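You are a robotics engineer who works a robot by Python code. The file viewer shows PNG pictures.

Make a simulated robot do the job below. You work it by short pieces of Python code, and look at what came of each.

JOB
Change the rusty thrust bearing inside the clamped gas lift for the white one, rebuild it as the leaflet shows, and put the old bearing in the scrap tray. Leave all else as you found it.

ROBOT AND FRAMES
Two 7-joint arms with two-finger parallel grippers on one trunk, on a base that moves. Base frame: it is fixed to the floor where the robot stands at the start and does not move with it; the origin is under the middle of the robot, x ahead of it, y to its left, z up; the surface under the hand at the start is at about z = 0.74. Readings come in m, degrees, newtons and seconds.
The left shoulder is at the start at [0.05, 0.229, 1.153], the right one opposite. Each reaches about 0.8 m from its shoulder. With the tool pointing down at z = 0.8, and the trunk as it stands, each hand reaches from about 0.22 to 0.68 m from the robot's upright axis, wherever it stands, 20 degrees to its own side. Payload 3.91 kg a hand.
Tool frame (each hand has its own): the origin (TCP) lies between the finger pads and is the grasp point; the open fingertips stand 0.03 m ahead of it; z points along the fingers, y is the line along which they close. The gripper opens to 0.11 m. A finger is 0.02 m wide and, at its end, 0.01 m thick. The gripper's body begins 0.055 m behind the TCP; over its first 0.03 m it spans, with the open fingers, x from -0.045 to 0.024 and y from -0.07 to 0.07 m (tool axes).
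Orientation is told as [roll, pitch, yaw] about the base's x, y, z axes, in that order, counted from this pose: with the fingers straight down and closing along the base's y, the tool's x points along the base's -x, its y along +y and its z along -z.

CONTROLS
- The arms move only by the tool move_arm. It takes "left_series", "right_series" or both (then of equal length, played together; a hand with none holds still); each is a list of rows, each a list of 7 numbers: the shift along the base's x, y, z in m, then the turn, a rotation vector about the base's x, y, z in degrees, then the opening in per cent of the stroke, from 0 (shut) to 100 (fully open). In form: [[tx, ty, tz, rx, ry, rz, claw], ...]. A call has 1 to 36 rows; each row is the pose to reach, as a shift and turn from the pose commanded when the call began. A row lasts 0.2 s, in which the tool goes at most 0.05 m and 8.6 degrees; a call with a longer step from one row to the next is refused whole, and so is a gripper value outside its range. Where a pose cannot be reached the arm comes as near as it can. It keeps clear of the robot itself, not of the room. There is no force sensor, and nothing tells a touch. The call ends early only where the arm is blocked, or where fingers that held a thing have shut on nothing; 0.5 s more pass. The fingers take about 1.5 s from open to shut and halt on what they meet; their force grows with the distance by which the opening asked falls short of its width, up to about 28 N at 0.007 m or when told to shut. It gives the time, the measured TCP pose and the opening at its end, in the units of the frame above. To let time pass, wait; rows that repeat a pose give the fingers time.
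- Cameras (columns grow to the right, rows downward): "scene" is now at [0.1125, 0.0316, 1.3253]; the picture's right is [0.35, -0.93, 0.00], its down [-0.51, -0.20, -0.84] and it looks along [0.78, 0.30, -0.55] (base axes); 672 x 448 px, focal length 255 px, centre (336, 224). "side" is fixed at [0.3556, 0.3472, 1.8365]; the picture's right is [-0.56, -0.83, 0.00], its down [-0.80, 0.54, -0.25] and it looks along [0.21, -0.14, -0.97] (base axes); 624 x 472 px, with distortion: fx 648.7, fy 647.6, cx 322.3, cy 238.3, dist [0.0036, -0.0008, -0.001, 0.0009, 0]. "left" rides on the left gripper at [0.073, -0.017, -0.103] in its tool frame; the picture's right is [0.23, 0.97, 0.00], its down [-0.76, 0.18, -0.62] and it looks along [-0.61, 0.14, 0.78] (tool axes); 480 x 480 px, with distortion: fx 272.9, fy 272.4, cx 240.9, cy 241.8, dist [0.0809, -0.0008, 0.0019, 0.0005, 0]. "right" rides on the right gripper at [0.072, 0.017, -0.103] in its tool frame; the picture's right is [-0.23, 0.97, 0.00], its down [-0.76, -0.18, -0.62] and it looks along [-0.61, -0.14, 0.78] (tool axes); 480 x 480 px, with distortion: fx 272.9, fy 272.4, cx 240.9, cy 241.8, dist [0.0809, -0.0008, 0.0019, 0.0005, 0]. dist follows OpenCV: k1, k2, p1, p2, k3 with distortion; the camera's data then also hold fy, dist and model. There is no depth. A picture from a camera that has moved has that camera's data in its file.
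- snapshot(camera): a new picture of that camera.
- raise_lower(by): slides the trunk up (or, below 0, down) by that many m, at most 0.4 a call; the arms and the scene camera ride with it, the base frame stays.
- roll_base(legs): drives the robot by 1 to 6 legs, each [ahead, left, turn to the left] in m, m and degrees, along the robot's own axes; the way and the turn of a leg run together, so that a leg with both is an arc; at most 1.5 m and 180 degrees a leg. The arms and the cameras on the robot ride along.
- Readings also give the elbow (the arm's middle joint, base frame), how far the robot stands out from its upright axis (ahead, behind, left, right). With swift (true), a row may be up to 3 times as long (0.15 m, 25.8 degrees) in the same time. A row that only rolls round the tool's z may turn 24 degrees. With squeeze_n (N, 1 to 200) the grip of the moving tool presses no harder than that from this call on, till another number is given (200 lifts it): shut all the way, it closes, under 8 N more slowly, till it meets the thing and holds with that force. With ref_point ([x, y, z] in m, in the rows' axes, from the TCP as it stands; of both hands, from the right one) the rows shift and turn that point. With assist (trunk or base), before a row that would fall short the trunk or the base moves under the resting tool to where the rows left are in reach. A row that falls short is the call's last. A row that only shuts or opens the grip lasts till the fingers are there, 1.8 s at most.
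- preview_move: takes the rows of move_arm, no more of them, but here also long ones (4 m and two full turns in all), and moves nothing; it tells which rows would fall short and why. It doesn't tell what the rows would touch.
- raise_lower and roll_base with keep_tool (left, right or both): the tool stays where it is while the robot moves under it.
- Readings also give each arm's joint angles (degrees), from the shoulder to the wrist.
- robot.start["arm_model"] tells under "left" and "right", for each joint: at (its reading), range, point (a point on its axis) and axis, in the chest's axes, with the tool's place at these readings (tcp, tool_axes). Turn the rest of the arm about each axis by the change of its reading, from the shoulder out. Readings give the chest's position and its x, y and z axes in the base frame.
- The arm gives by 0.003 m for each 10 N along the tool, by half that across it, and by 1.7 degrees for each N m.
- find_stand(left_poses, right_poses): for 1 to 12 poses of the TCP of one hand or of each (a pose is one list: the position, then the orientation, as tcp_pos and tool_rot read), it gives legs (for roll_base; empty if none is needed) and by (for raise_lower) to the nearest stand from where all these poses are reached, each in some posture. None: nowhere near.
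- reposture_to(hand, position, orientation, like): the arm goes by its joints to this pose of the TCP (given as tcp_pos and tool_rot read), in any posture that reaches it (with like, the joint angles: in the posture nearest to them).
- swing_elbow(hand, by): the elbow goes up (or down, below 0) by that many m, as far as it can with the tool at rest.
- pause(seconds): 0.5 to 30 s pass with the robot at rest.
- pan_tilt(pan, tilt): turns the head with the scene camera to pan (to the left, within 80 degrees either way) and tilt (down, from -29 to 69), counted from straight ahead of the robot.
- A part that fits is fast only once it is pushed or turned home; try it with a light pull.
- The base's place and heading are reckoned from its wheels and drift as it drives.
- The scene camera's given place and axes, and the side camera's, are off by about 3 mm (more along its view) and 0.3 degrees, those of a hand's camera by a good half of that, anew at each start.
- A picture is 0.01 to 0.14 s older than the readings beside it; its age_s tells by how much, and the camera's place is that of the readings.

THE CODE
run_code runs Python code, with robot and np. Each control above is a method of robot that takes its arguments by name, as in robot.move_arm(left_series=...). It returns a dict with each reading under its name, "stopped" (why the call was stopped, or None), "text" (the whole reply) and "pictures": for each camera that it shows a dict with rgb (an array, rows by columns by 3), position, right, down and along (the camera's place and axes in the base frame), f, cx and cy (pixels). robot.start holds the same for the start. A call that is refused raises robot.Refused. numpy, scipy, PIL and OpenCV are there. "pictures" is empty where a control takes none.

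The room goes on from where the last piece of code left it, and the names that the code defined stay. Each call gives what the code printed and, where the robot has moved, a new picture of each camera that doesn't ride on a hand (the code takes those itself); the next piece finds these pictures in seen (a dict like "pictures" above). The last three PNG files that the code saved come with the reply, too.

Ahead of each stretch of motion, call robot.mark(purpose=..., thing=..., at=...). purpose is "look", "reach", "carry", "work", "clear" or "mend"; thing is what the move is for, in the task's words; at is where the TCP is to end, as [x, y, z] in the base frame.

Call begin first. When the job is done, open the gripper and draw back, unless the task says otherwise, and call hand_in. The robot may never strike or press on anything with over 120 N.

Request:
begin()

```text
The code runs in /workdir/runs/start0.
time_s: 0.0
left_tcp_pos: [0.4232, 0.3853, 1.1715]
left_tool_rot: [0.0, 0.0, 0.0]
left_opening: 0.1098
left_joint angles: [-20.2, 128.0, 30.0, 91.4, 125.4, -93.3, 19.1]
left_elbow: [0.1348, 0.4676, 1.3334]
right_tcp_pos: [0.4136, -0.048, 1.1752]
right_tool_rot: [0.1, 0.0, 0.0]
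right_opening: 0.1102
right_joint angles: [109.3, 19.8, -75.5, 90.4, -70.5, 110.0, -103.6]
right_elbow: [0.3308, -0.3156, 1.2569]
trunk travel left (down, up): [-0.373, 0.13]
robot x, y, heading: [-0.001, 0.0001, -0.1]
stands out: [0.468, 0.295, 0.538, 0.381]
chest position: [-0.0005, -0.0003, 1.1524]
chest axes: [[1.0, 0.0, 0.0], [0.0, 1.0, 0.0], [0.0, 0.0, 1.0]]
head pan, tilt: [20.8, 33.4]
at 0 s; pictures: scene, side
```

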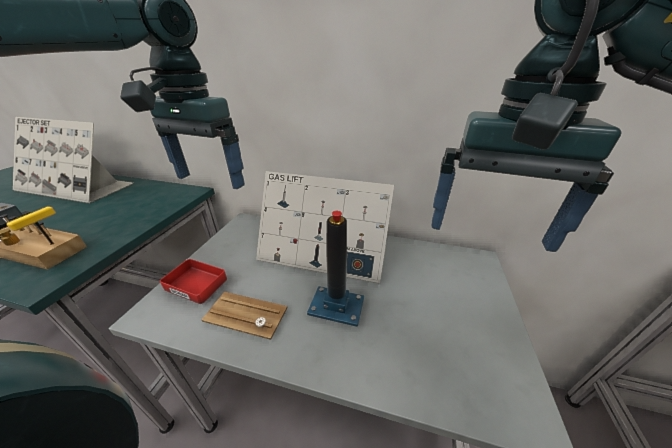

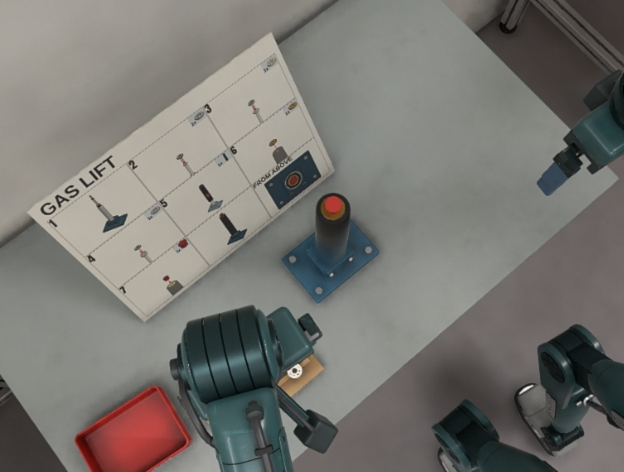

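```python
from PIL import Image
import cv2
print(robot.start.keys())
print(robot.start['text'][:2000] if 'text' in robot.start else '')
def save(p,name,box=None,s=1):
    im=Image.fromarray(p['rgb'] if isinstance(p,dict) else p)
    if box: im=im.crop(box)
    if s!=1: im=im.resize((int(im.width*s),int(im.height*s)),Image.LANCZOS)
    im.save(name)
P={}
for c in ['scene','side','left','right']:
    r=robot.snapshot(camera=c)
    P[c]=r['pictures'][c]
    print(c,{k:v for k,v in P[c].items() if k!='rgb'})
save(P['left'],'left.png',s=2)
save(P['right'],'right.png',s=2)
save(P['side'],'side.png',box=(20,20,400,330),s=4)
print(robot.start['arm_model'])
```

```text
dict_keys(['stopped', 'text', 'time_s', 'left_tcp_pos', 'left_tool_rot', 'left_opening', 'left_joint angles', 'left_elbow', 'right_tcp_pos', 'right_tool_rot', 'right_opening', 'right_joint angles', 'right_elbow', 'trunk travel left (down, up)', 'robot x, y, heading', 'stands out', 'chest position', 'chest axes', 'head pan, tilt', 'pictures', 'arm_model'])
time_s: 0.0
left_tcp_pos: [0.4232, 0.3853, 1.1715]
left_tool_rot: [0.0, 0.0, 0.0]
left_opening: 0.1098
left_joint angles: [-20.2, 128.0, 30.0, 91.4, 125.4, -93.3, 19.1]
left_elbow: [0.1348, 0.4676, 1.3334]
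right_tcp_pos: [0.4136, -0.048, 1.1752]
right_tool_rot: [0.1, 0.0, 0.0]
right_opening: 0.1102
right_joint angles: [109.3, 19.8, -75.5, 90.4, -70.5, 110.0, -103.6]
right_elbow: [0.3308, -0.3156, 1.2569]
trunk travel left (down, up): [-0.373, 0.13]
robot x, y, heading: [-0.001, 0.0001, -0.1]
stands out: [0.468, 0.295, 0.538, 0.381]
chest position: [-0.0005, -0.0003, 1.1524]
chest axes: [[1.0, 0.0, 0.0], [0.0, 1.0, 0.0], [0.0, 0.0, 1.0]]
head pan, tilt: [20.8, 33.4]
scene {'position': array([0.1125, 0.0316, 1.3253]), 'right': array([ 0.3548, -0.9349,  0.    ]), 'down': array([-0.5143, -0.1952, -0.8351]), 'along': array([ 0.7808,  0.2963, -0.5501]), 'f': 255.1, 'cx': 336.0, 'cy': 224.0, 'age_s': 0.044}
side {'position': array([0.3556, 0.3472, 1.8365]), 'right': array([-0.5584, -0.8296,  0.    ]), 'down': array([-0.8032,  0.5407, -0.2502]), 'along': array([ 0.2075, -0.1397, -0.9682]), 'f': 648.7, 'cx': 322.3, 'cy': 238.3, 'fy': 647.6, 'dist': array([ 0.0036, -0.0008, -0.001 ,  0.0009,  0.    ]), 'model': 'radial', 'age_s': 0.049}
left {'position': array([0.3499, 0.3683, 1.2758]), 'right': array([-2.276e-01,  9.738e-01, -2.000e-04]), 'down': array([0.762 , 0.1783, 0.6226]), 'along': array([ 0.6062,  0.1416, -0.7826]), 'f': 272.9, 'cx': 240.9, 'cy': 241.8, 'fy': 272.4, 'dist': array([ 0.0809, -0.0008,  0.0019,  0.0005,  0.    ]), 'model': 'radial', 'age_s': 0.041}
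right {'position': array([ 0.3408, -0.0321,  1.279 ]), 'right': array([2.270e-01, 9.739e-01, 7.000e-04]), 'down': array([ 0.7611, -0.1779,  0.6237]), 'along': array([ 0.6075, -0.1411, -0.7817]), 'f': 272.9, 'cx': 240.9, 'cy': 241.8, 'fy': 272.4, 'dist': array([ 0.0809, -0.0008,  0.0019,  0.0005,  0.    ]), 'model': 'radial', 'age_s': 0.052}
{'left': {'at': [-20.17, 127.97, 29.99, 91.36, 125.44, -93.28, 19.12], 'range': [[-66.0, 170.0], [-23.0, 147.0], [-147.0, 147.0], [2.0, 144.0], [-164.0, 164.0], [-115.0, 115.0], [-172.0, 172.0]], 'point': [[0.05, 0.1646, 0.0], [0.05, 0.229, 0.0], [0.0697, 0.3023, 0.0537], [0.1347, 0.4672, 0.1805], [0.23, 0.4515, 0.1976], [0.4225, 0.385, 0.2093], [0.4225, 0.385, 0.1543]], 'axis': [[0.0, -1.0, 0.0], [0.9387, 0.0, -0.3448], [-0.2121, -0.7883, -0.5775], [0.2339, 0.5328, -0.8133], [-0.9435, 0.3262, -0.0576], [-0.3267, -0.9451, -0.0002], [-0.0004, -0.0001, 1.0]], 'slides': [False, False, False, False, False, False, False], 'tcp': [0.4226, 0.385, 0.0193], 'tool_axes': [[-1.0, -0.0008, -0.0004], [-0.0008, 1.0, 0.0001], [0.0004, 0.0001, -1.0]]}, 'right': {'at': [109.31, 19.85, -75.48, 90.44, -70.5, 110.05, -103.56], 'range': [[-66.0, 170.0], [-23.0, 147.0], [-147.0, 147.0], [2.0, 144.0], [-164.0, 164.0], [-115.0, 115.0], [-172.0, 172.0]], 'point': [[0.05, -0.1646, 0.0], [0.05, -0.229, 0.0], [0.1326, -0.2606, 0.0289], [0.3297, -0.316, 0.1033], [0.3687, -0.235, 0.1425], [0.4137, -0.0488, 0.2125], [0.4137, -0.0487, 0.1575]], 'axis': [[0.0, -1.0, 0.0], [0.3306, 0.0, -0.9438], [0.8877, -0.3395, 0.311], [-0.4004, -0.2359, 0.8855], [0.2205, 0.9131, 0.343], [-0.9721, 0.2347, 0.0], [0.0, 0.0002, -1.0]], 'slides': [False, False, False, False, False, False, False], 'tcp': [0.4137, -0.0487, 0.0225], 'tool_axes': [[-1.0, 0.0002, 0.0], [0.0002, 1.0, 0.0002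], [0.0, 0.0002, -1.0]]}}
at 0 s; pictures: left.png, right.png, side.png
```

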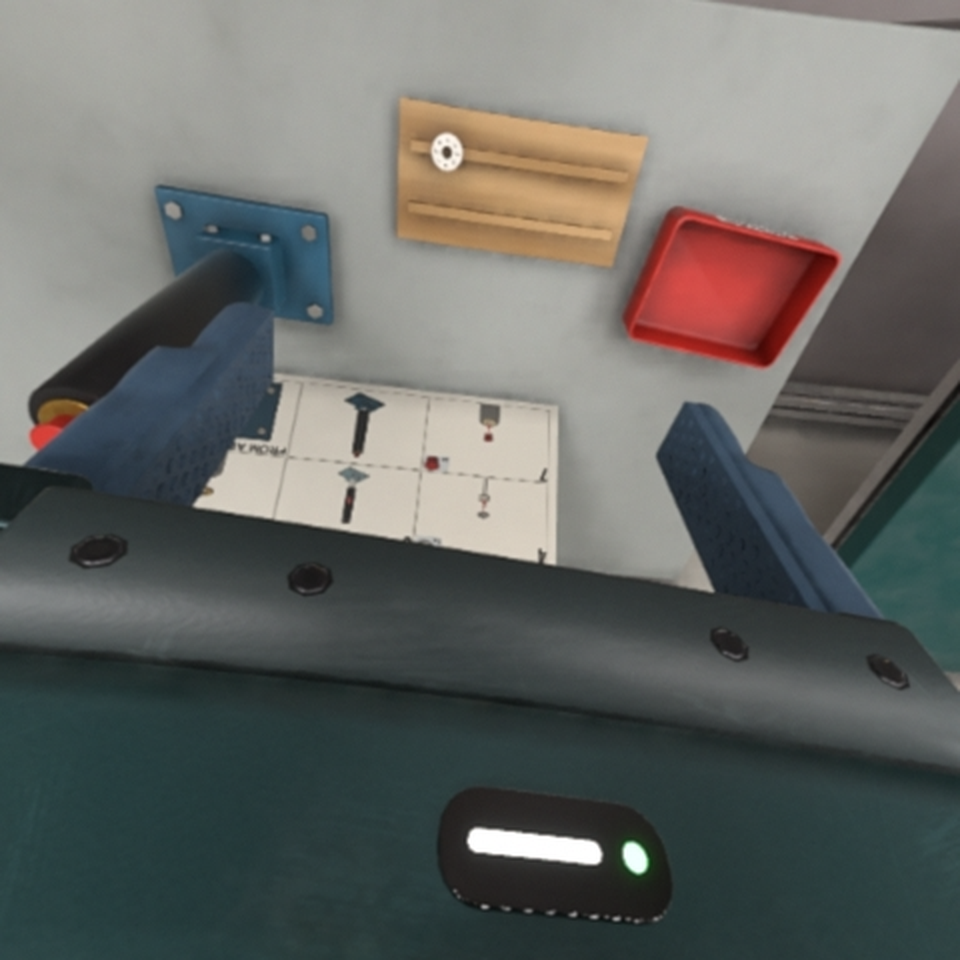

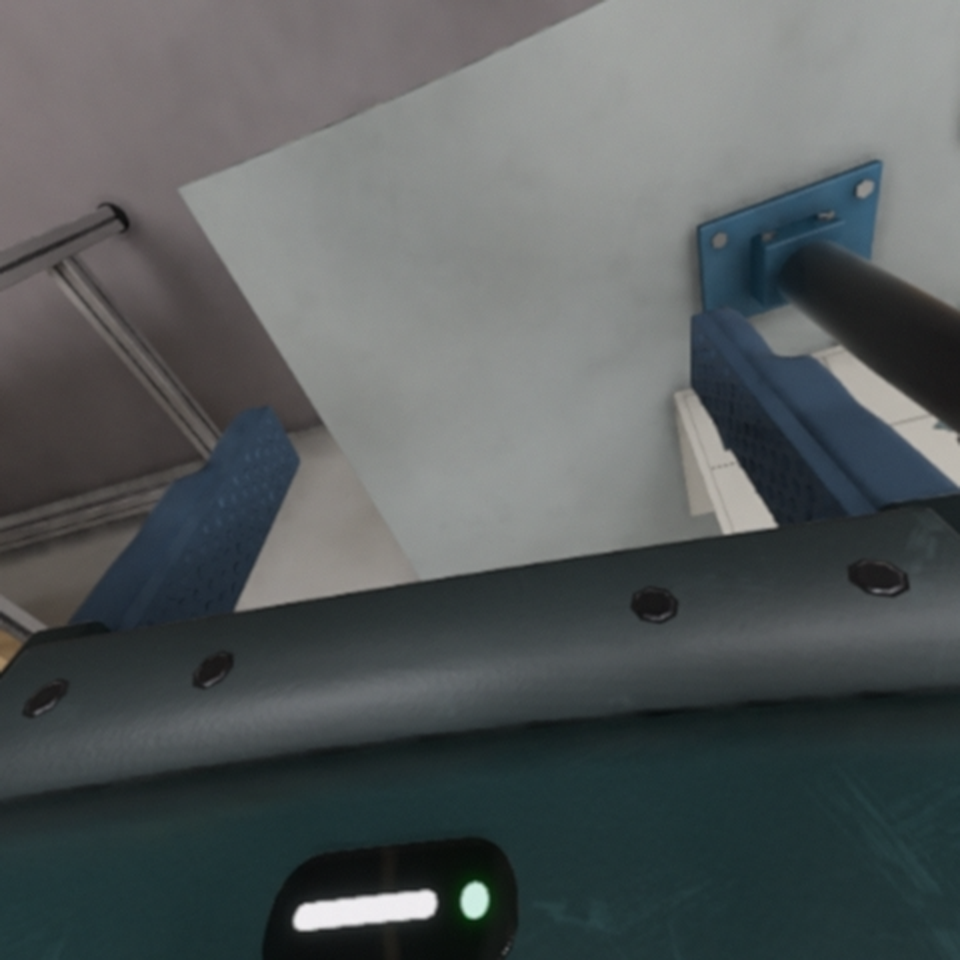

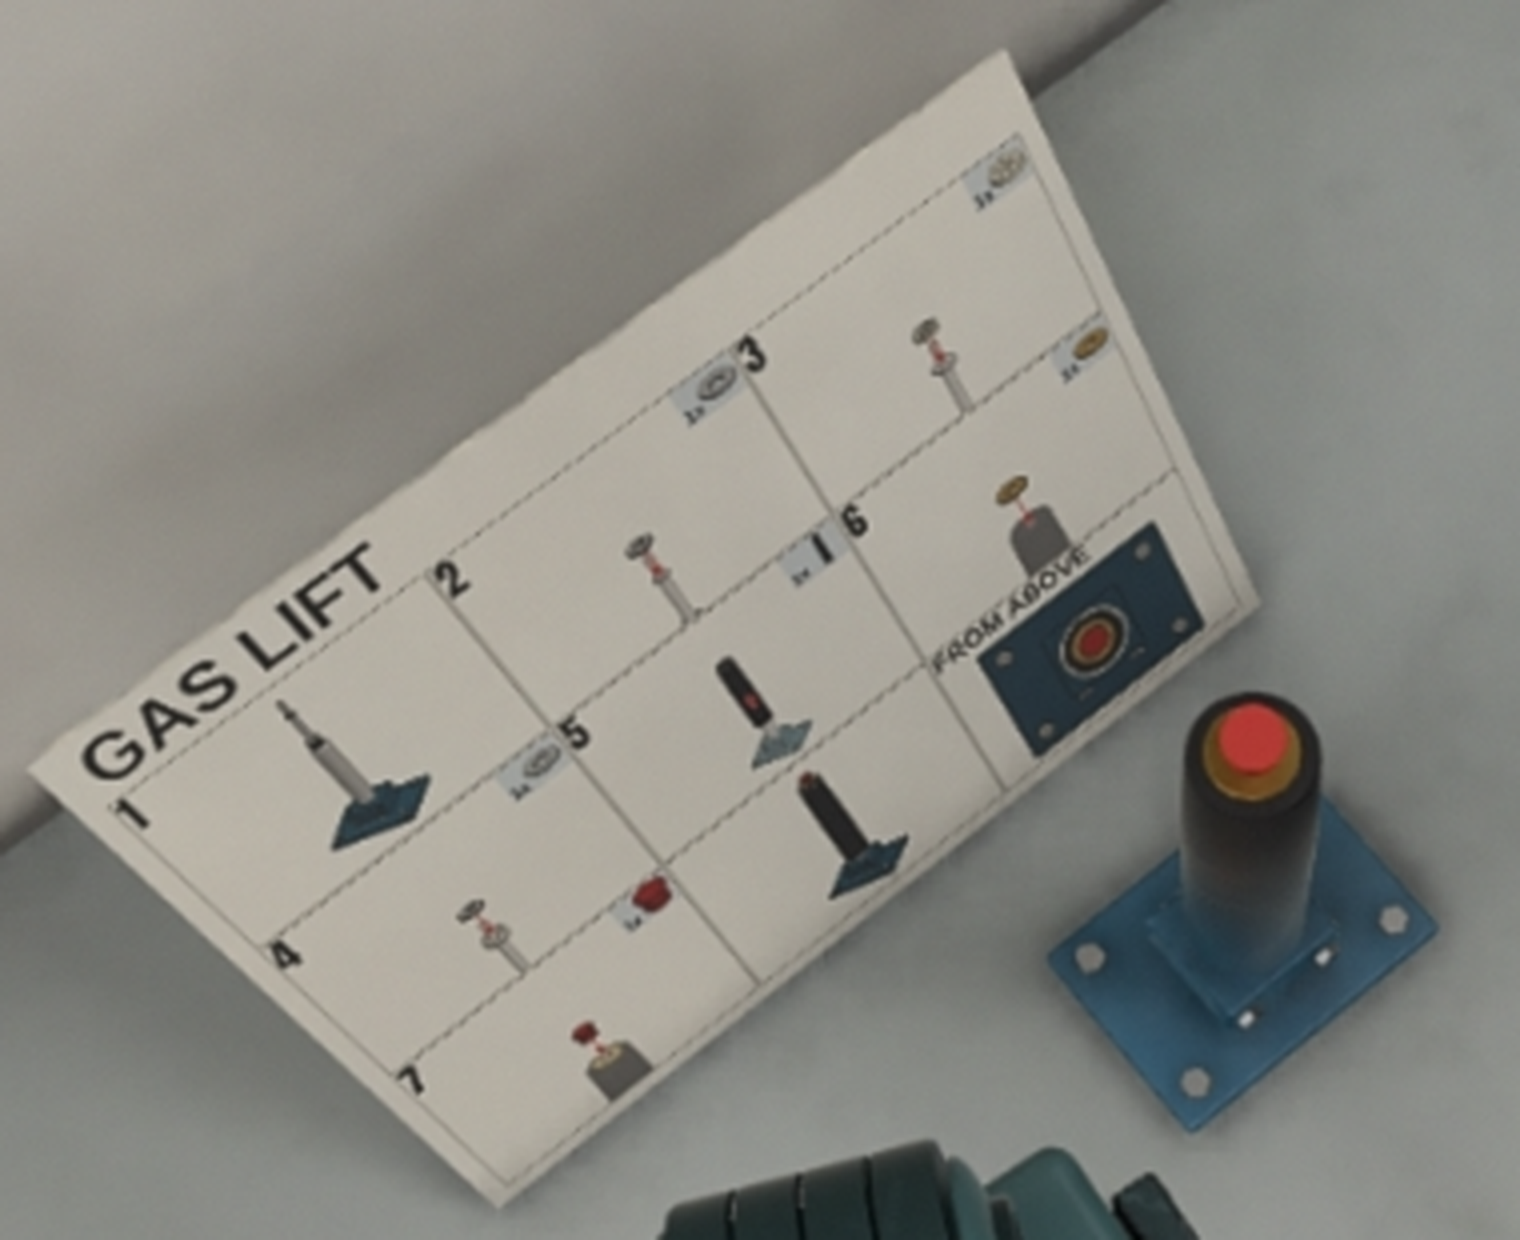

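```python
def snap(c,n=1):
    ims=[];
    for i in range(n):
        p=robot.snapshot(camera=c)['pictures'][c]; ims.append(p['rgb'].astype(float))
    p=dict(p); p['rgb']=np.clip(np.mean(ims,0)+.5,0,255).astype(np.uint8); p['sd']=np.std(ims,0).mean()
    return p
for c in ['scene','side','left','right']:
    P[c]=snap(c,6); print(c,P[c]['sd'])
P0=dict(P)
src=np.float32([[27.5,211.5],[271.5,32],[335,171],[145,322]])
dst=np.float32([[0,0],[1500,0],[1500,1060],[0,1060]])
H=cv2.getPerspectiveTransform(src,dst)
Image.fromarray(cv2.warpPerspective(P['side']['rgb'],H,(1500,1060),flags=cv2.INTER_LANCZOS4)).save('leaf.png')
save(P['scene'],'scene.png',box=(150,160,410,350),s=6)
save(P['left'],'left.png',box=(0,30,340,250),s=4.5)
```

```text
scene 0.6635369578022816
side 0.6643298709695868
left 3.197591892788752
right 1.438145423838571
at 0 s; pictures: leaf.png, scene.png, left.png
```

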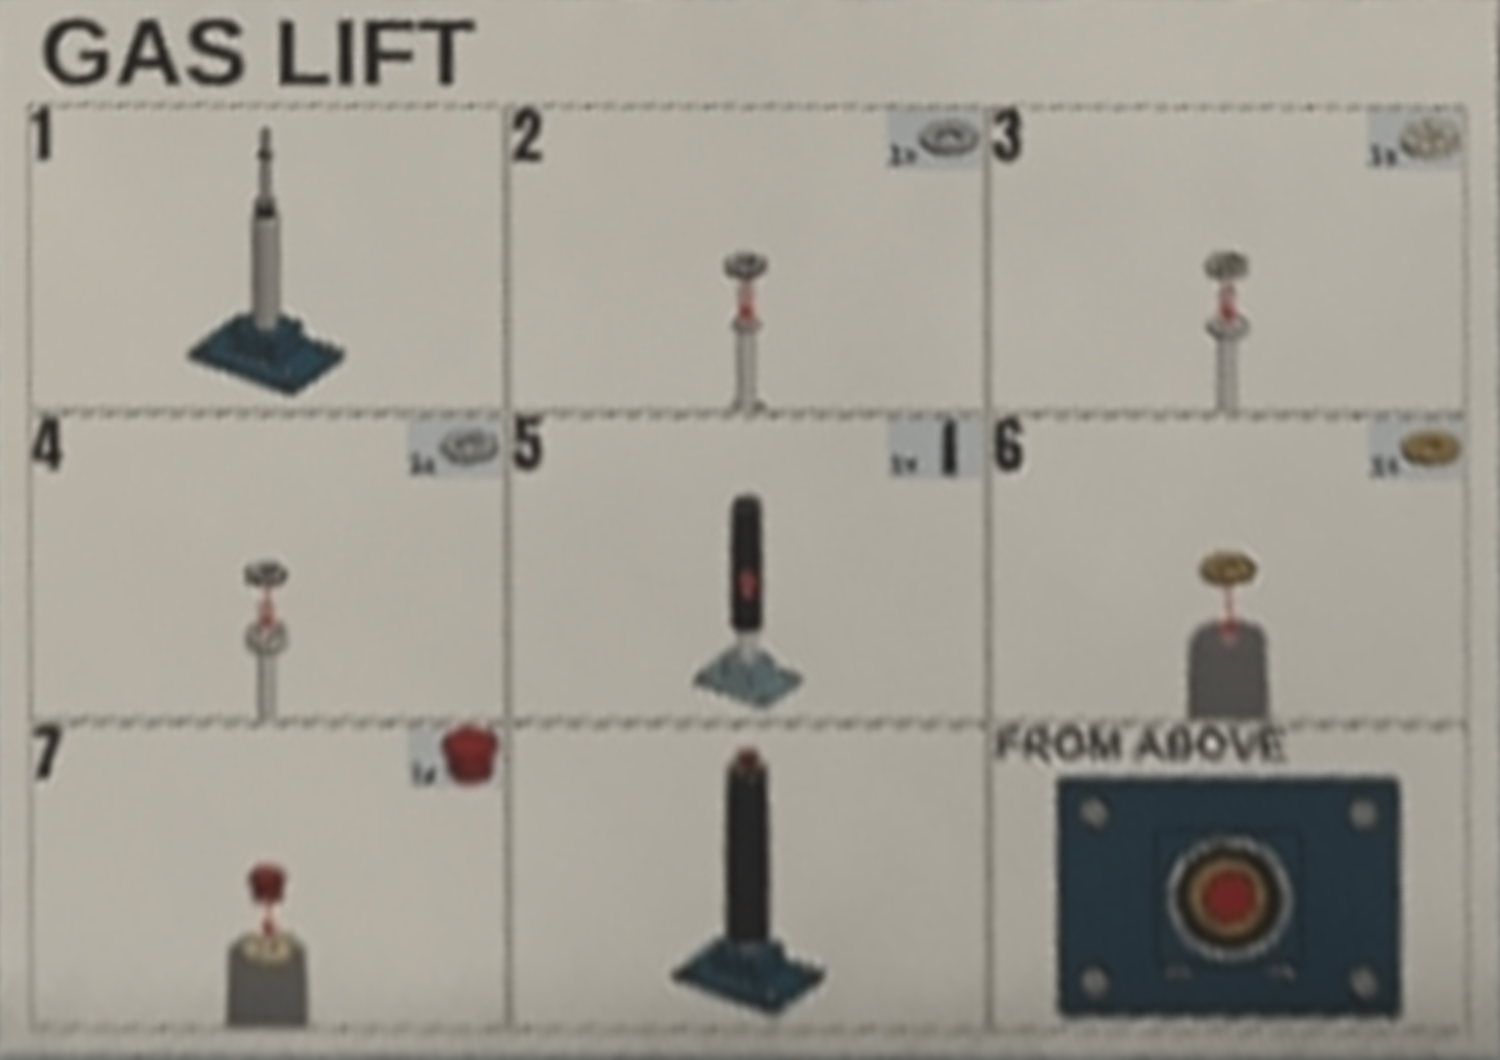

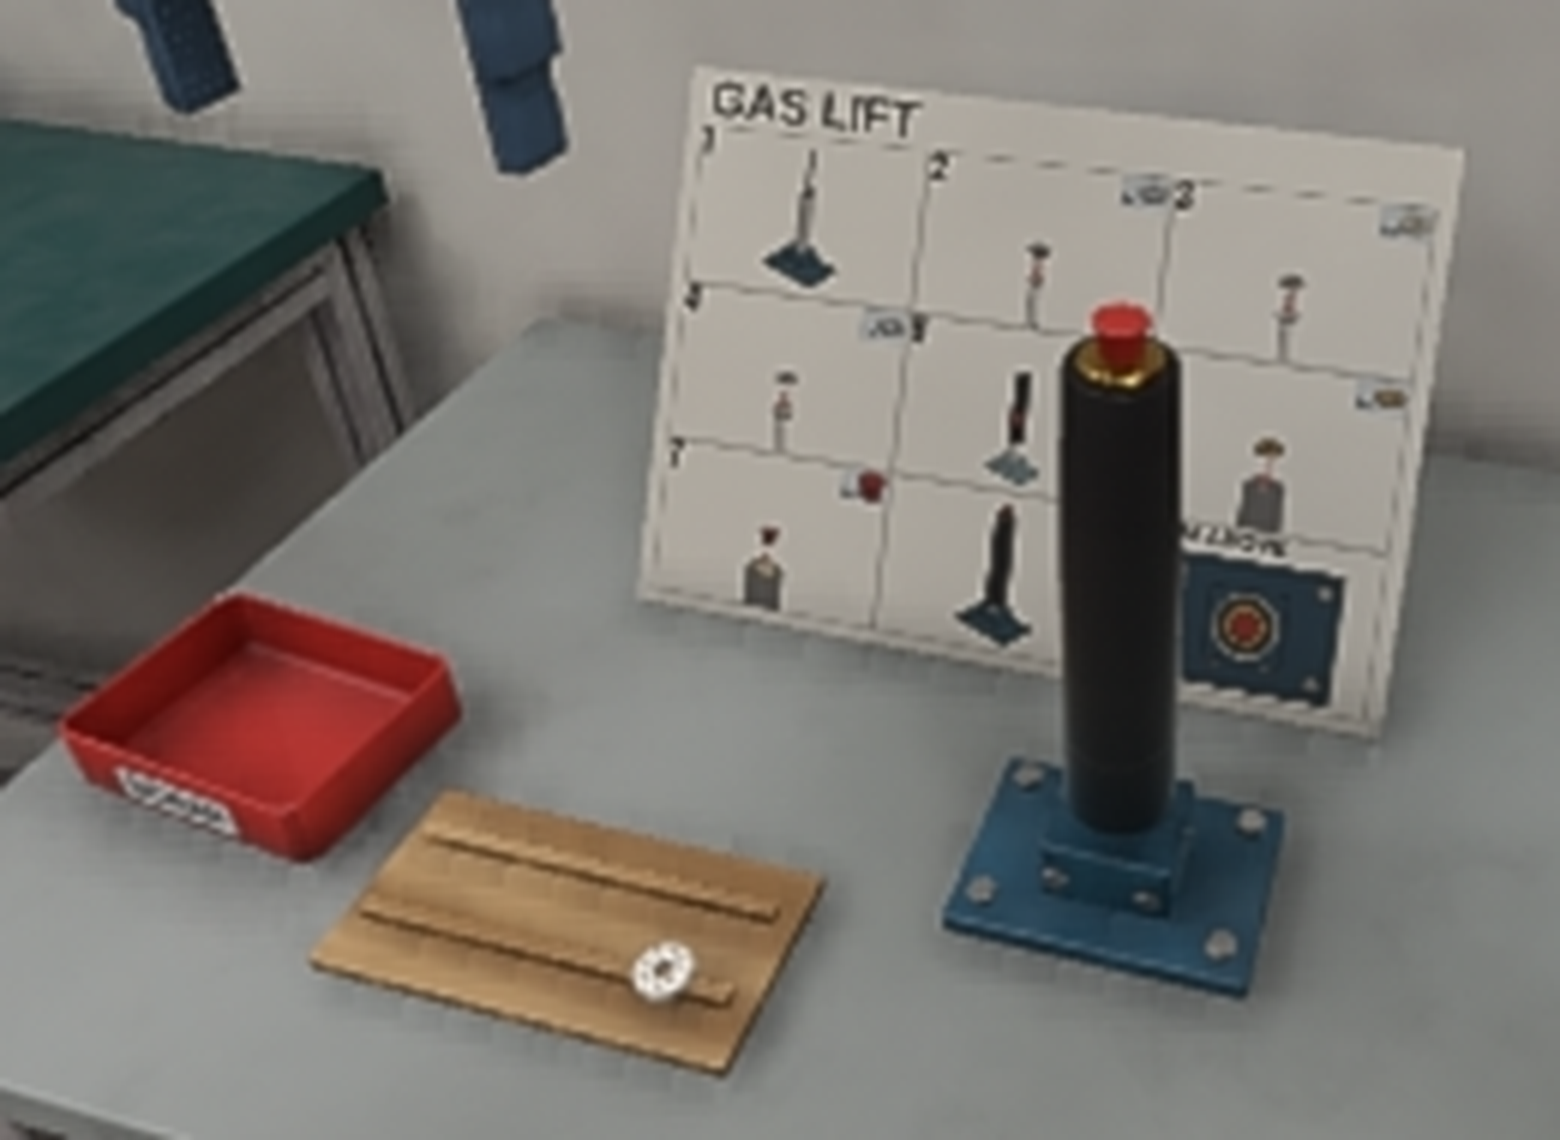

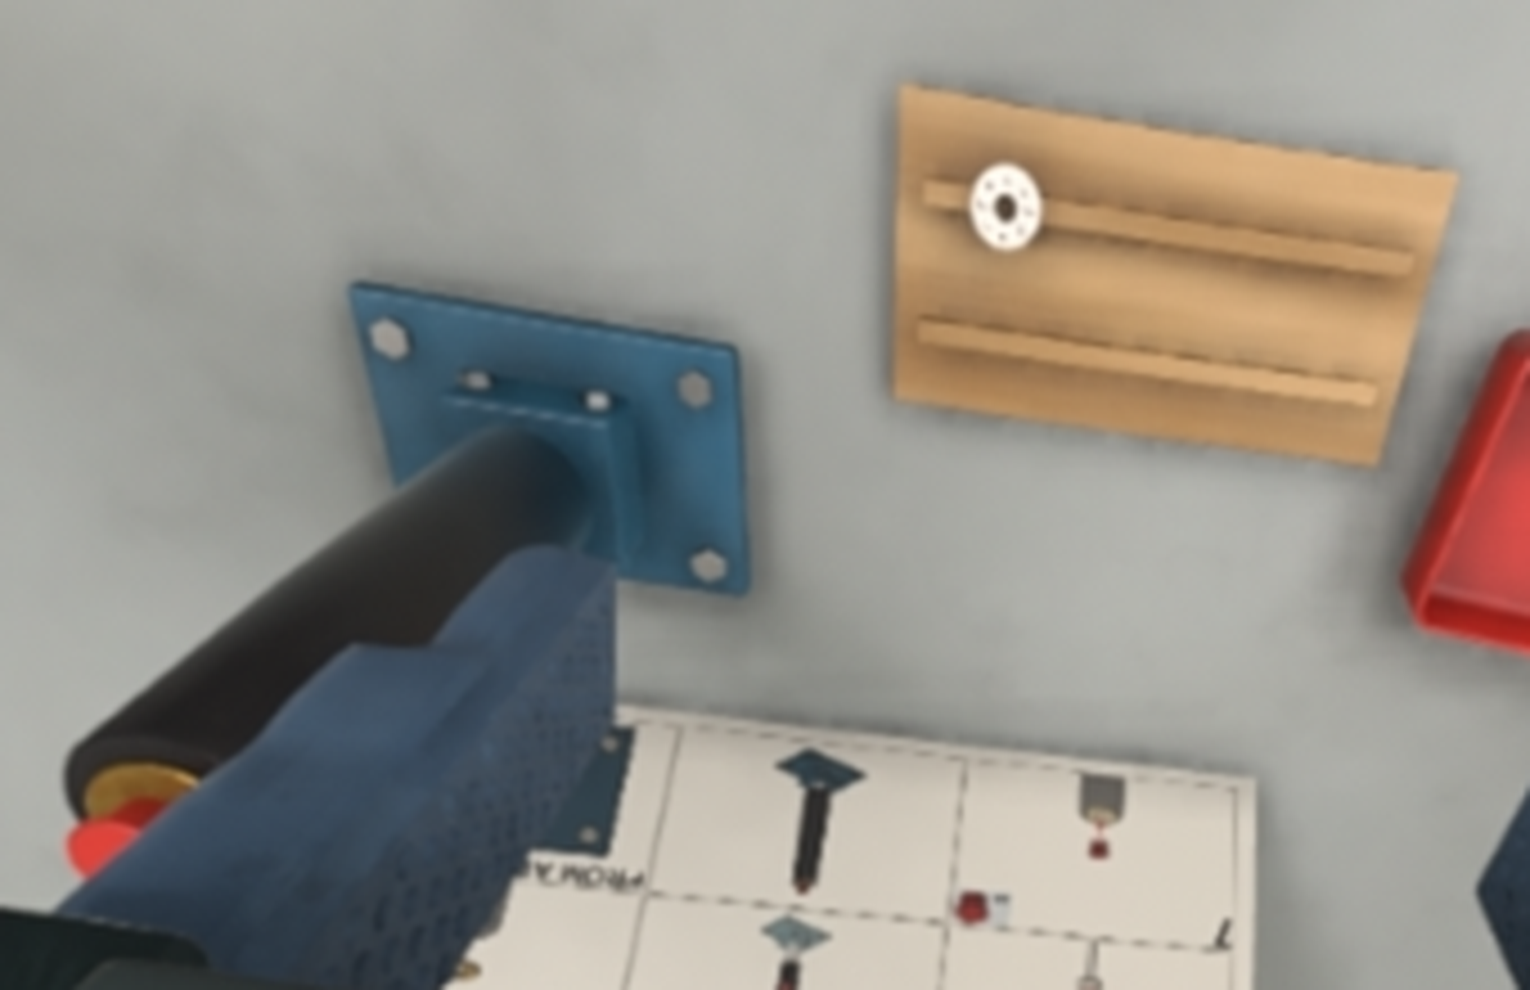

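```python
from scipy.spatial.transform import Rotation as Rot
from scipy.optimize import least_squares
np.set_printoptions(precision=4,suppress=True,linewidth=150)
def KD(p):
    K=np.array([[p['f'],0,p['cx']],[0,p.get('fy',p['f']),p['cy']],[0,0,1.]]); D=np.array(p.get('dist',np.zeros(5)),float); return K,D
def RC(p):
    R=np.array([p['right'],p['down'],p['along']]).T
    u,s,vt=np.linalg.svd(R); return u@vt
def ray(p,uv):
    K,D=KD(p); x=cv2.undistortPoints(np.array([[uv]],float),K,D)[0,0]
    d=RC(p)@np.array([x[0],x[1],1.]); return np.array(p['position']),d/np.linalg.norm(d)
def proj(p,X):
    K,D=KD(p); X=np.atleast_2d(np.array(X,float)); Xc=(X-p['position'])@RC(p)
    uv=cv2.projectPoints(Xc,np.zeros(3),np.zeros(3),K,D)[0][:,0]
    return uv if len(uv)>1 else uv[0]
def onz(p,uv,z):
    o,d=ray(p,uv); return o+d*(z-o[2])/d[2]
def tri(obs):
    A=np.zeros((3,3));b=np.zeros(3)
    for p,uv in obs:
        o,d=ray(p,uv);M=np.eye(3)-np.outer(d,d);A+=M;b+=M@o
    X=np.linalg.solve(A,b); return X,[np.round(proj(p,X)-uv,1) for p,uv in obs]
def z2p(uv,box,s): return np.array([box[0]+(uv[0]+.5)/s-.5,box[1]+(uv[1]+.5)/s-.5])
sc=lambda u,v:(P0['scene'],z2p((u,v),(150,160),6))
sd=lambda u,v:(P0['side'],z2p((u,v),(20,20),4))
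lf=lambda u,v:(P0['left'],z2p((u,v),(0,30),4.5))
rt=lambda u,v:(P0['right'],z2p((u,v),(0,0),2))
print('cap top',tri([sc(1121,319),sd(1253,738)]))
print('brass',tri([sc(1121,361),sd(1252,756)]))
print('bolt near right',tri([sc(1220,942),sd(1394,918),lf(388,340),rt(719,241)]))
print('bolt near left',tri([sc(981,887),sd(1196,1082),lf(694,390),rt(865,189)]))
print('bolt far left',tri([sc(1029,773),sd(1090,957),lf(708,567)]))
print('bearing',tri([sc(664,968),lf(1005,207),(P0['side'],np.array([295.5,371.]))]))
print('board',tri([sc(724,1070),lf(901,85)]),tri([sc(310,960),lf(1459,173)]),tri([sc(828,876),lf(893,398)]),tri([sc(447,788),lf(1379,466)]))
print('rail',tri([sc(732,990),lf(924,192)]),tri([sc(362,905),lf(1412,264)]),tri([sc(777,908),lf(920,328)]),tri([sc(427,832),lf(1375,395)]))
print('leaf',tri([sc(696,67),sd(28,768)]),tri([sc(1464,150),sd(1004,48)]),tri([sc(1382,740),sd(1260,603)]),tri([sc(638,597),sd(499,1207),lf(1256,778)]))
save(P0['side'],'a.png',box=(300,180,370,250),s=14)
save(P0['scene'],'b.png',box=(315,200,360,245),s=20)
save(P0['left'],'c.png',box=(0,170,70,240),s=14)
```

```text
cap top (array([0.5549, 0.1973, 1.0436]), [array([ 0.5, -0.2]), array([-0.4,  0.8])])
brass (array([0.5546, 0.1975, 1.0258]), [array([ 0.4, -0.1]), array([-0.3,  0.6])])
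bolt near right (array([0.5252, 0.1393, 0.7568]), [array([ 0.6, -0.2]), array([-0.4,  1.7]), array([-0.3,  0.9]), array([-0.4, -0.1])])
bolt near left (array([0.5136, 0.2492, 0.7582]), [array([ 0.3, -0.2]), array([-0.4,  1.5]), array([-0.6,  0.7]), array([-0.6, -0.2])])
bolt far left (array([0.5841, 0.2561, 0.756 ]), [array([0.4, 0.1]), array([-0.3,  1.4]), array([-0.4,  0.7])])
bearing (array([0.4244, 0.3549, 0.763 ]), [array([ 0.4, -0.1]), array([-0.8, -0.2]), array([-0.8,  1. ])])
board (array([0.4014, 0.3146, 0.745 ]), [array([-0.,  0.]), array([-0. ,  0.1])]) (array([0.3813, 0.5123, 0.7466]), [array([ 0.1, -0. ]), array([ 0.1, -0.1])]) (array([0.5007, 0.3235, 0.7461]), [array([-0.3,  0.2]), array([-0.3,  0.4])]) (array([0.4796, 0.5222, 0.7494]), [array([ 0., -0.]), array([ 0., -0.])])
rail (array([0.4284, 0.327 , 0.7555]), [array([-0.2,  0.1]), array([-0.3,  0.3])]) (array([0.409 , 0.5059, 0.7539]), [array([ 0.4, -0.2]), array([ 0.5, -0.5])]) (array([0.4712, 0.3313, 0.7554]), [array([-0.2,  0.2]), array([-0.3,  0.4])]) (array([0.4539, 0.5103, 0.7512]), [array([ 0.3, -0.1]), array([ 0.4, -0.3])])
leaf (array([0.7836, 0.5355, 1.0067]), [array([ 0.4, -0.1]), array([-0.3,  0.9])]) (array([0.8305, 0.1184, 1.0046]), [array([ 0.5, -0.2]), array([-0.6,  0.9])]) (array([0.6819, 0.1016, 0.7412]), [array([ 0.4, -0.1]), array([-0.3,  0.6])]) (array([0.6341, 0.5202, 0.7464]), [array([0.4, 0. ]), array([-0.1,  1.6]), array([-0.3,  0.7])])
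at 0 s; pictures: a.png, b.png, c.png
```

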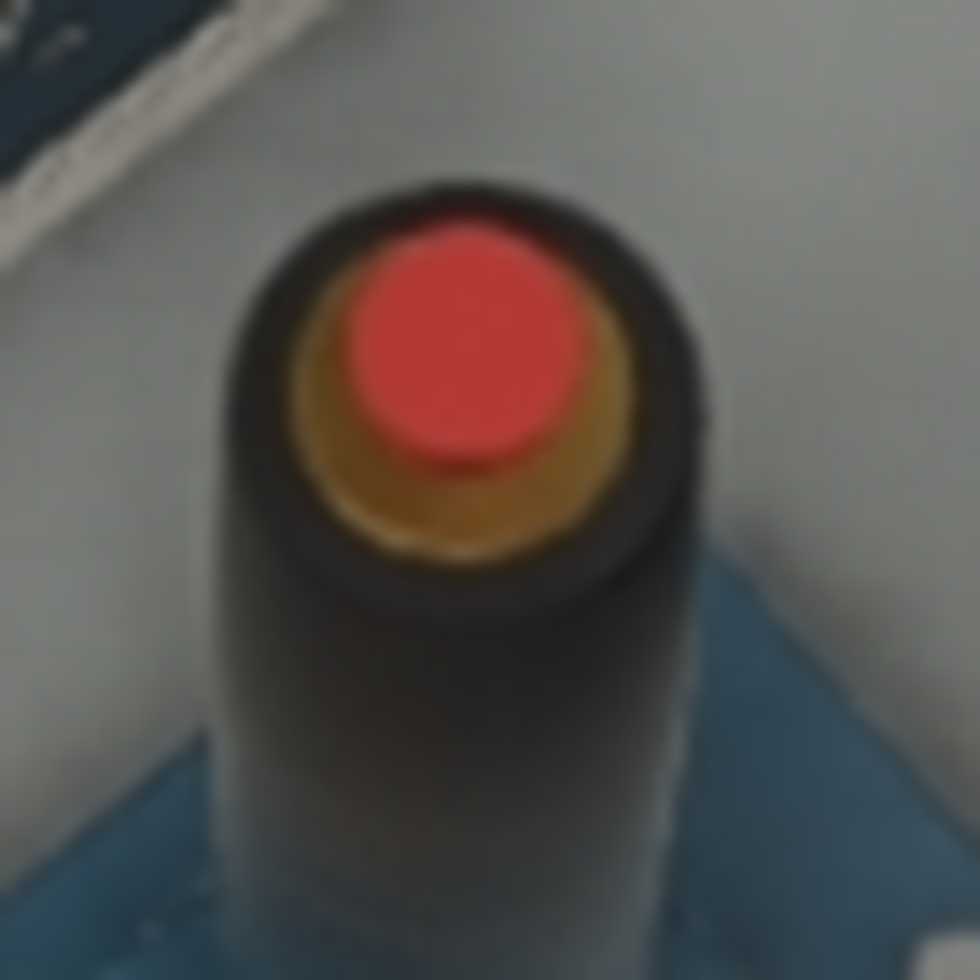

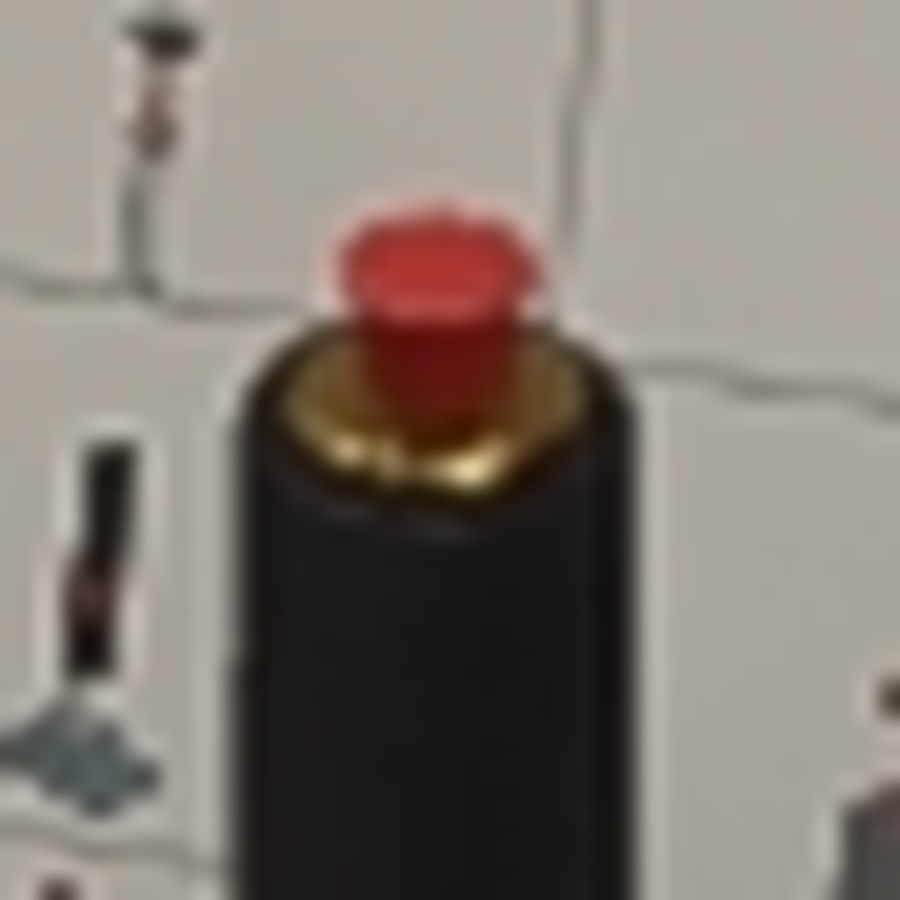

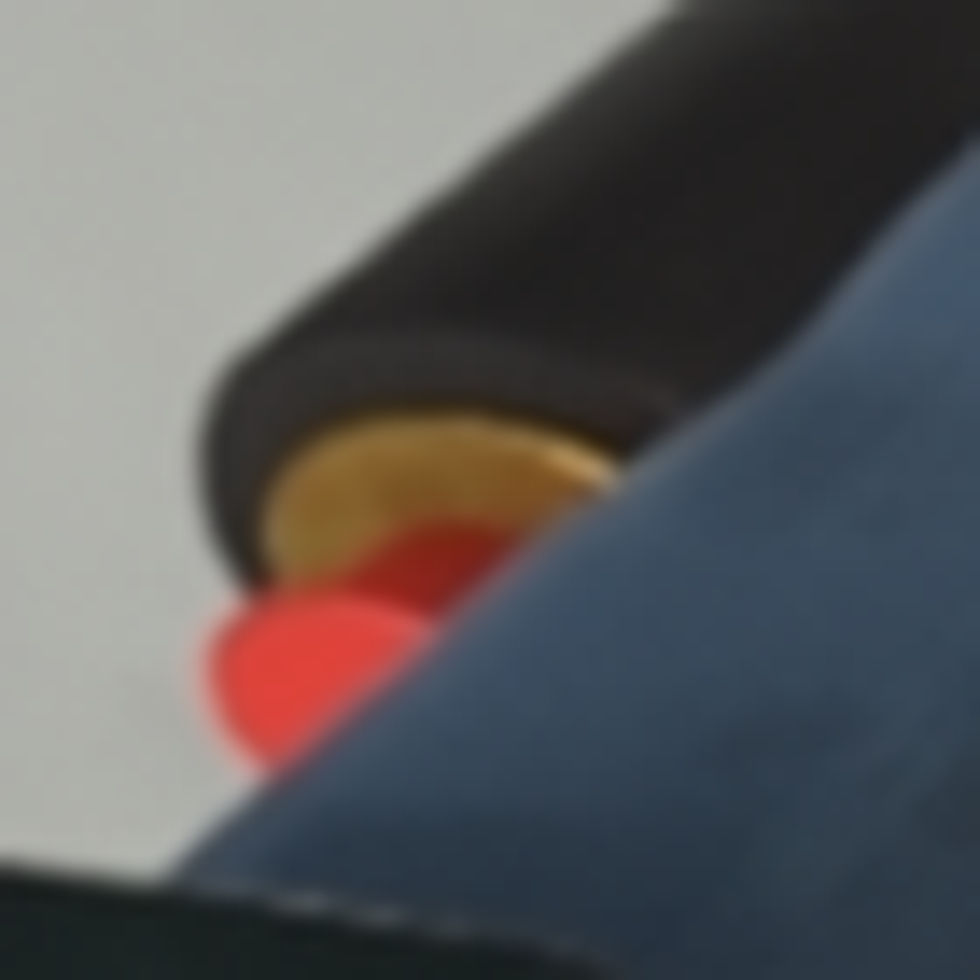

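```python
R0=np.array([[-1,0,0],[0,1,0],[0,0,-1.]])
def Rrpy(rpy): return Rot.from_euler('xyz',rpy,degrees=True).as_matrix()@R0
def rpy(R): return Rot.from_matrix(R@R0.T).as_euler('xyz',degrees=True)
def Rside(a,up=1):
    a=np.radians(a); z=np.array([np.cos(a),np.sin(a),0]); x=np.array([0,0,up*1.]); return np.array([x,np.cross(z,x),z]).T
CMD={'left':[np.array([0.4226,0.385,1.172]),Rrpy([0,0,0]),100.],'right':[np.array([0.4134,-0.0486,1.1753]),Rrpy([0,0,0]),100.]}
def path(hand,wps,n=None,v=0.035,w=7.0,ease=True,smooth=0):
    # wps: list of (pos,R,claw); None keeps. returns absolute poses
    cur=list(CMD[hand]); L=[cur]
    for wp in wps:
        wp=list(wp)+[None]*(3-len(wp))
        cur=[np.array(wp[0],float) if wp[0] is not None else cur[0], wp[1] if wp[1] is not None else cur[1], wp[2] if wp[2] is not None else cur[2]]; L.append(cur)
    d=[max(np.linalg.norm(b[0]-a[0])/v,np.degrees(Rot.from_matrix(b[1]@a[1].T).magnitude())/w,1e-6) for a,b in zip(L,L[1:])]
    S=np.r_[0,np.cumsum(d)]
    if n is None: n=int(np.ceil(S[-1]))+(1 if ease and S[-1]>1.5 else 0)
    wts=np.ones(n)
    if ease and n>=3: wts[0]=wts[-1]=0.5
    ss=np.cumsum(wts)/wts.sum()*S[-1]
    out=[]
    for s in ss:
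        i=min(np.searchsorted(S,s-1e-9)-1,len(d)-1); i=max(i,0); t=min((s-S[i])/d[i],1); a,b=L[i],L[i+1]
        out.append([a[0]+(b[0]-a[0])*t,Rot.from_rotvec(Rot.from_matrix(b[1]@a[1].T).as_rotvec()*t).as_matrix()@a[1],a[2]+(b[2]-a[2])*t])
    return out
def rows(hand,poses):
    p0,r0,_=CMD[hand]
    return [[*map(float,p-p0),*map(float,Rot.from_matrix(R@r0.T).as_rotvec(degrees=True)),float(np.clip(c,0,100))] for p,R,c in poses]
LOG=[]
def run(left=None,right=None,preview=False,**kw):
    a={}
    if left: a['left_series']=rows('left',left)
    if right: a['right_series']=rows('right',right)
    if preview:
        r=robot.preview_move(**a); print(r['text']); return r
    r=robot.move_arm(**a,**kw)
    for h,ps in (('left',left),('right',right)):
        if ps:
            CMD[h]=list(ps[-1])
            print(h,'cmd',CMD[h][0],'read',r[h+'_tcp_pos'],r[h+'_tool_rot'],'open',r[h+'_opening'],'q',r[h+'_joint angles'])
    print('t',r['time_s'],'stopped',r['stopped'],'chest',r.get('chest position'),'base',r.get('robot x, y, heading'))
    if r['stopped']: print(r['text'])
    LOG.append(({h:list(CMD[h]) for h in CMD},r))
    return r
AX=np.array([0.555,0.1975])
RL=Rrpy([0,0,-84])
for a,up in((70,1),(70,-1),(80,1),(60,1)):
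    RR=Rside(a,up)
    pre=np.r_[AX,0.98]-0.10*RR[:,2]
    pr=path('right',[(pre,RR,100)])
    pl=path('left',[([*AX,1.115],RL,45)],n=len(pr))
    print(a,up,len(pr),pre); r=run(pl,pr,preview=True)
print(r.keys())
```

```text
70 1 20 [0.5208 0.1035 0.98  ]
left hand would fall short: row 19, 20 (row 19: joint 1, 2 at its end (1 is at the shoulder); short by 0.014 m and 4.0 degrees; another posture of the arm reaches the last pose; with assist the robot looks for a place from which the rows are in reach)
70 -1 17 [0.5208 0.1035 0.98  ]
left hand would fall short: row 16, 17 (row 16: joint 1, 2 at its end (1 is at the shoulder); short by 0.014 m and 5.0 degrees; another posture of the arm reaches the last pose; with assist the robot looks for a place from which the rows are in reach)
80 1 19 [0.5376 0.099  0.98  ]
left hand would fall short: row 18, 19 (row 18: joint 1, 2 at its end (1 is at the shoulder); short by 0.014 m and 5.0 degrees; another posture of the arm reaches the last pose; with assist the robot looks for a place from which the rows are in reach)
60 1 21 [0.505  0.1109 0.98  ]
left hand would fall short: row 19, 20, 21 (row 19: joint 1, 2 at its end (1 is at the shoulder); short by 0.003 m and 1.0 degrees; another posture of the arm reaches the last pose; with assist the robot looks for a place from which the rows are in reach)
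dict_keys(['stopped', 'text', 'left hand would fall short', 'pictures'])
at 0 s; pictures: scene, side
```

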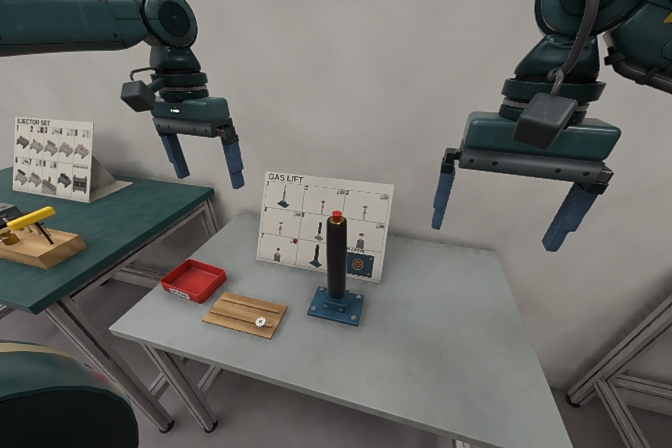

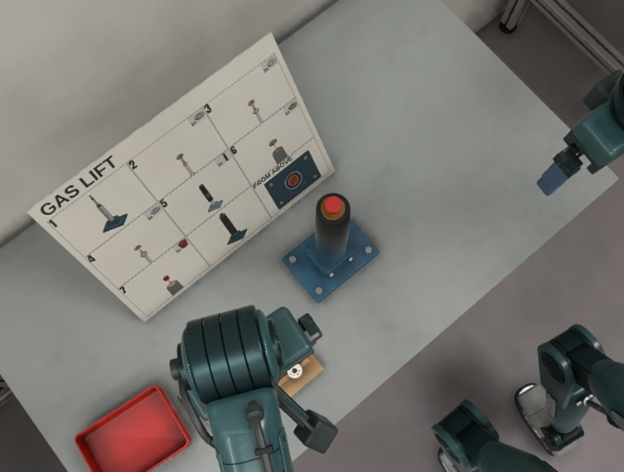

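```python
AM=robot.start['arm_model']
def fk(h,q,chest=np.array([-0.0005,-0.0003,1.1524]),full=False):
    m=AM[h]; R=np.eye(3); t=np.zeros(3); pts=[]
    for i in range(7):
        a=np.array(m['axis'][i]);a=a/np.linalg.norm(a);p=np.array(m['point'][i])
        pts.append(R@p+t+chest)
        Ri=Rot.from_rotvec(a*np.radians(q[i]-m['at'][i])).as_matrix()
        t=t+R@(p-Ri@p); R=R@Ri
    X=R@np.array(m['tcp'])+t+chest; RT=R@np.array(m['tool_axes']).T
    return (X,RT,np.array(pts)) if full else (X,RT)
def ik(h,X,RT,q0,wq=0.0003,chest=np.array([-0.0005,-0.0003,1.1524])):
    rg=np.array(AM[h]['range']); q0=np.array(q0,float)
    def f(q):
        x,R=fk(h,q,chest); return np.r_[(x-X)*10,Rot.from_matrix(R@RT.T).as_rotvec()*3,(q-q0)*wq]
    s=least_squares(f,np.clip(q0,rg[:,0]+1,rg[:,1]-1),bounds=(rg[:,0],rg[:,1])); return s.x,np.linalg.norm(s.fun[:3])/10
q0=AM['left']['at']
for nm,X in (('above',[*AX,1.115]),('at',[*AX,1.04]),('board',[0.4244,0.355,0.785]),('tray',[0.47,0.62,0.79])):
    for seed in (q0,[109,20,-75,90,-70,110,-103],[109,20,75,90,70,110,0],[100,30,60,60,-100,-100,0],[30,90,0,90,100,-90,0],[100,30,-60,60,100,-100,0]):
        q,e=ik('left',np.array(X),RL,seed); print(nm,np.round(q),round(e,4),fk('left',q,full=True)[2][3])
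for yaw in (0,6,-40,-84,96):
    pl=path('left',[([*AX,1.115],Rrpy([0,0,yaw]),45),([*AX,1.035],)])
    print(yaw); run(pl,preview=True)
for uv in ((60,728),(232,594),(455,660),(292,815)): print('tray',onz(*sc(*uv),0.775))
for uv in ((675,208),(838,253),(768,366),(625,330)): print('tray',onz(P0['left'],np.array(uv)/2,0.775))
```

```text
above [-66. 147.  78.  73. 109. -96. -45.] 0.0131 [0.2984 0.3811 1.2588]
above [  92.   32.  -66.  102.  -88.  115. -172.] 0.131 [0.3208 0.3789 1.1703]
above [134. -23. 147.  67.  39.  80.  78.] 0.0018 [0.2697 0.1176 1.3413]
above [  99.  -23.   71.   46.  -80. -115. -107.] 0.0414 [0.3378 0.125  1.2036]
above [  94.   28.  -66.   68.   83. -115.  -45.] 0.0 [0.3316 0.3556 1.1803]
above [  98.   29.  -74.   68.   89. -111.  -44.] 0.0 [0.3266 0.3614 1.1984]
at [-66. 147.  65.  78. 112. -83. -45.] 0.0112 [0.2994 0.3823 1.2546]
at [ 123.   31. -127.  111.  -90.   64. -172.] 0.1003 [0.2848 0.3755 1.2923]
at [127. -23. 147.  70.  42.  73.  75.] 0.0108 [0.2911 0.1176 1.3129]
at [  79.  -23.   48.   56.  -59. -115. -107.] 0.0459 [0.3382 0.1213 1.1118]
at [  79.   27.  -55.   74.   71. -115.  -45.] 0.0 [0.3296 0.3558 1.1093]
at [  91.   32.  -77.   74.   87. -103.  -43.] 0.0 [0.3228 0.376  1.1619]
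board [-66. 143.  11.  97. 118. -28. -55.] 0.0001 [0.2866 0.4109 1.2365]
board [  99.   49. -147.  112. -128.   45. -172.] 0.0657 [0.2608 0.4559 1.168 ]
board [ 38. -23.  55.  97. 136. 101.  42.] 0.0001 [0.239  0.1226 0.9303]
board [  30.  -16.   42.   97.  -32. -108. -129.] 0.0 [0.2114 0.1578 0.8969]
board [ 30.  57. -42.  97.  61. -87. -56.] 0.0 [0.1527 0.4807 1.003 ]
board [ 64.  65. -89.  97.  75. -69. -49.] 0.0 [0.1853 0.5    1.0855]
tray [ -66.  128.    0.   63.  153.  -41. -113.] 0.0519 [0.2329 0.4722 1.2122]
tray [  57.   48. -147.    2. -164.  -66. -146.] 0.058 [0.2204 0.4519 1.0203]
tray [ 72.  26. 103.  30.  94.  74.  37.] 0.0001 [0.3039 0.3842 1.0654]
tray [  66.   26.   85.   30.  -66.  -79. -141.] 0.0 [0.2966 0.3832 1.0448]
tray [  53.   51.  -41.   30.   63.  -80. -113.] 0.0001 [0.221  0.4629 1.0418]
tray [  63.   55.  -74.   30.   89.  -73. -111.] 0.0001 [0.2236 0.4717 1.068 ]
0
left hand would fall short: row 8, 9, 10, 11 (row 8: joint 1, 2 at its end (1 is at the shoulder); short by 0.021 m and 0.0 degrees; another posture of the arm reaches the last pose; with assist the robot looks for a place from which the rows are in reach)
6
left hand would fall short: row 8, 9, 10, 11 (row 8: joint 1, 2 at its end (1 is at the shoulder); short by 0.021 m and 1.0 degrees; another posture of the arm reaches the last pose; with assist the robot looks for a place from which the rows are in reach)
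-40
left hand would fall short: row 8, 9, 10, 11 (row 8: joint 1, 2 at its end (1 is at the shoulder); short by 0.021 m and 3.0 degrees; another posture of the arm reaches the last pose; with assist the robot looks for a place from which the rows are in reach)
-84
left hand would fall short: row 13, 14, 15, 16 (row 13: joint 1, 2 at its end (1 is at the shoulder); short by 0.019 m and 6.0 degrees; another posture of the arm reaches the last pose; with assist the robot looks for a place from which the rows are in reach)
96
left hand would fall short: row 14, 15, 16, 17, 18 (row 14: joint 1, 2 at its end (1 is at the shoulder); short by 0.004 m and 1.0 degrees; another posture of the arm reaches the last pose; with assist the robot looks for a place from which the rows are in reach)
tray [0.4268 0.7036 0.775 ]
tray [0.5319 0.7047 0.775 ]
tray [0.5335 0.5562 0.775 ]
tray [0.425  0.5557 0.775 ]
tray [0.4199 0.5471 0.775 ]
tray [0.4245 0.6959 0.775 ]
tray [0.53   0.6982 0.775 ]
tray [0.525  0.5487 0.775 ]
at 0 s; pictures: scene, side
```

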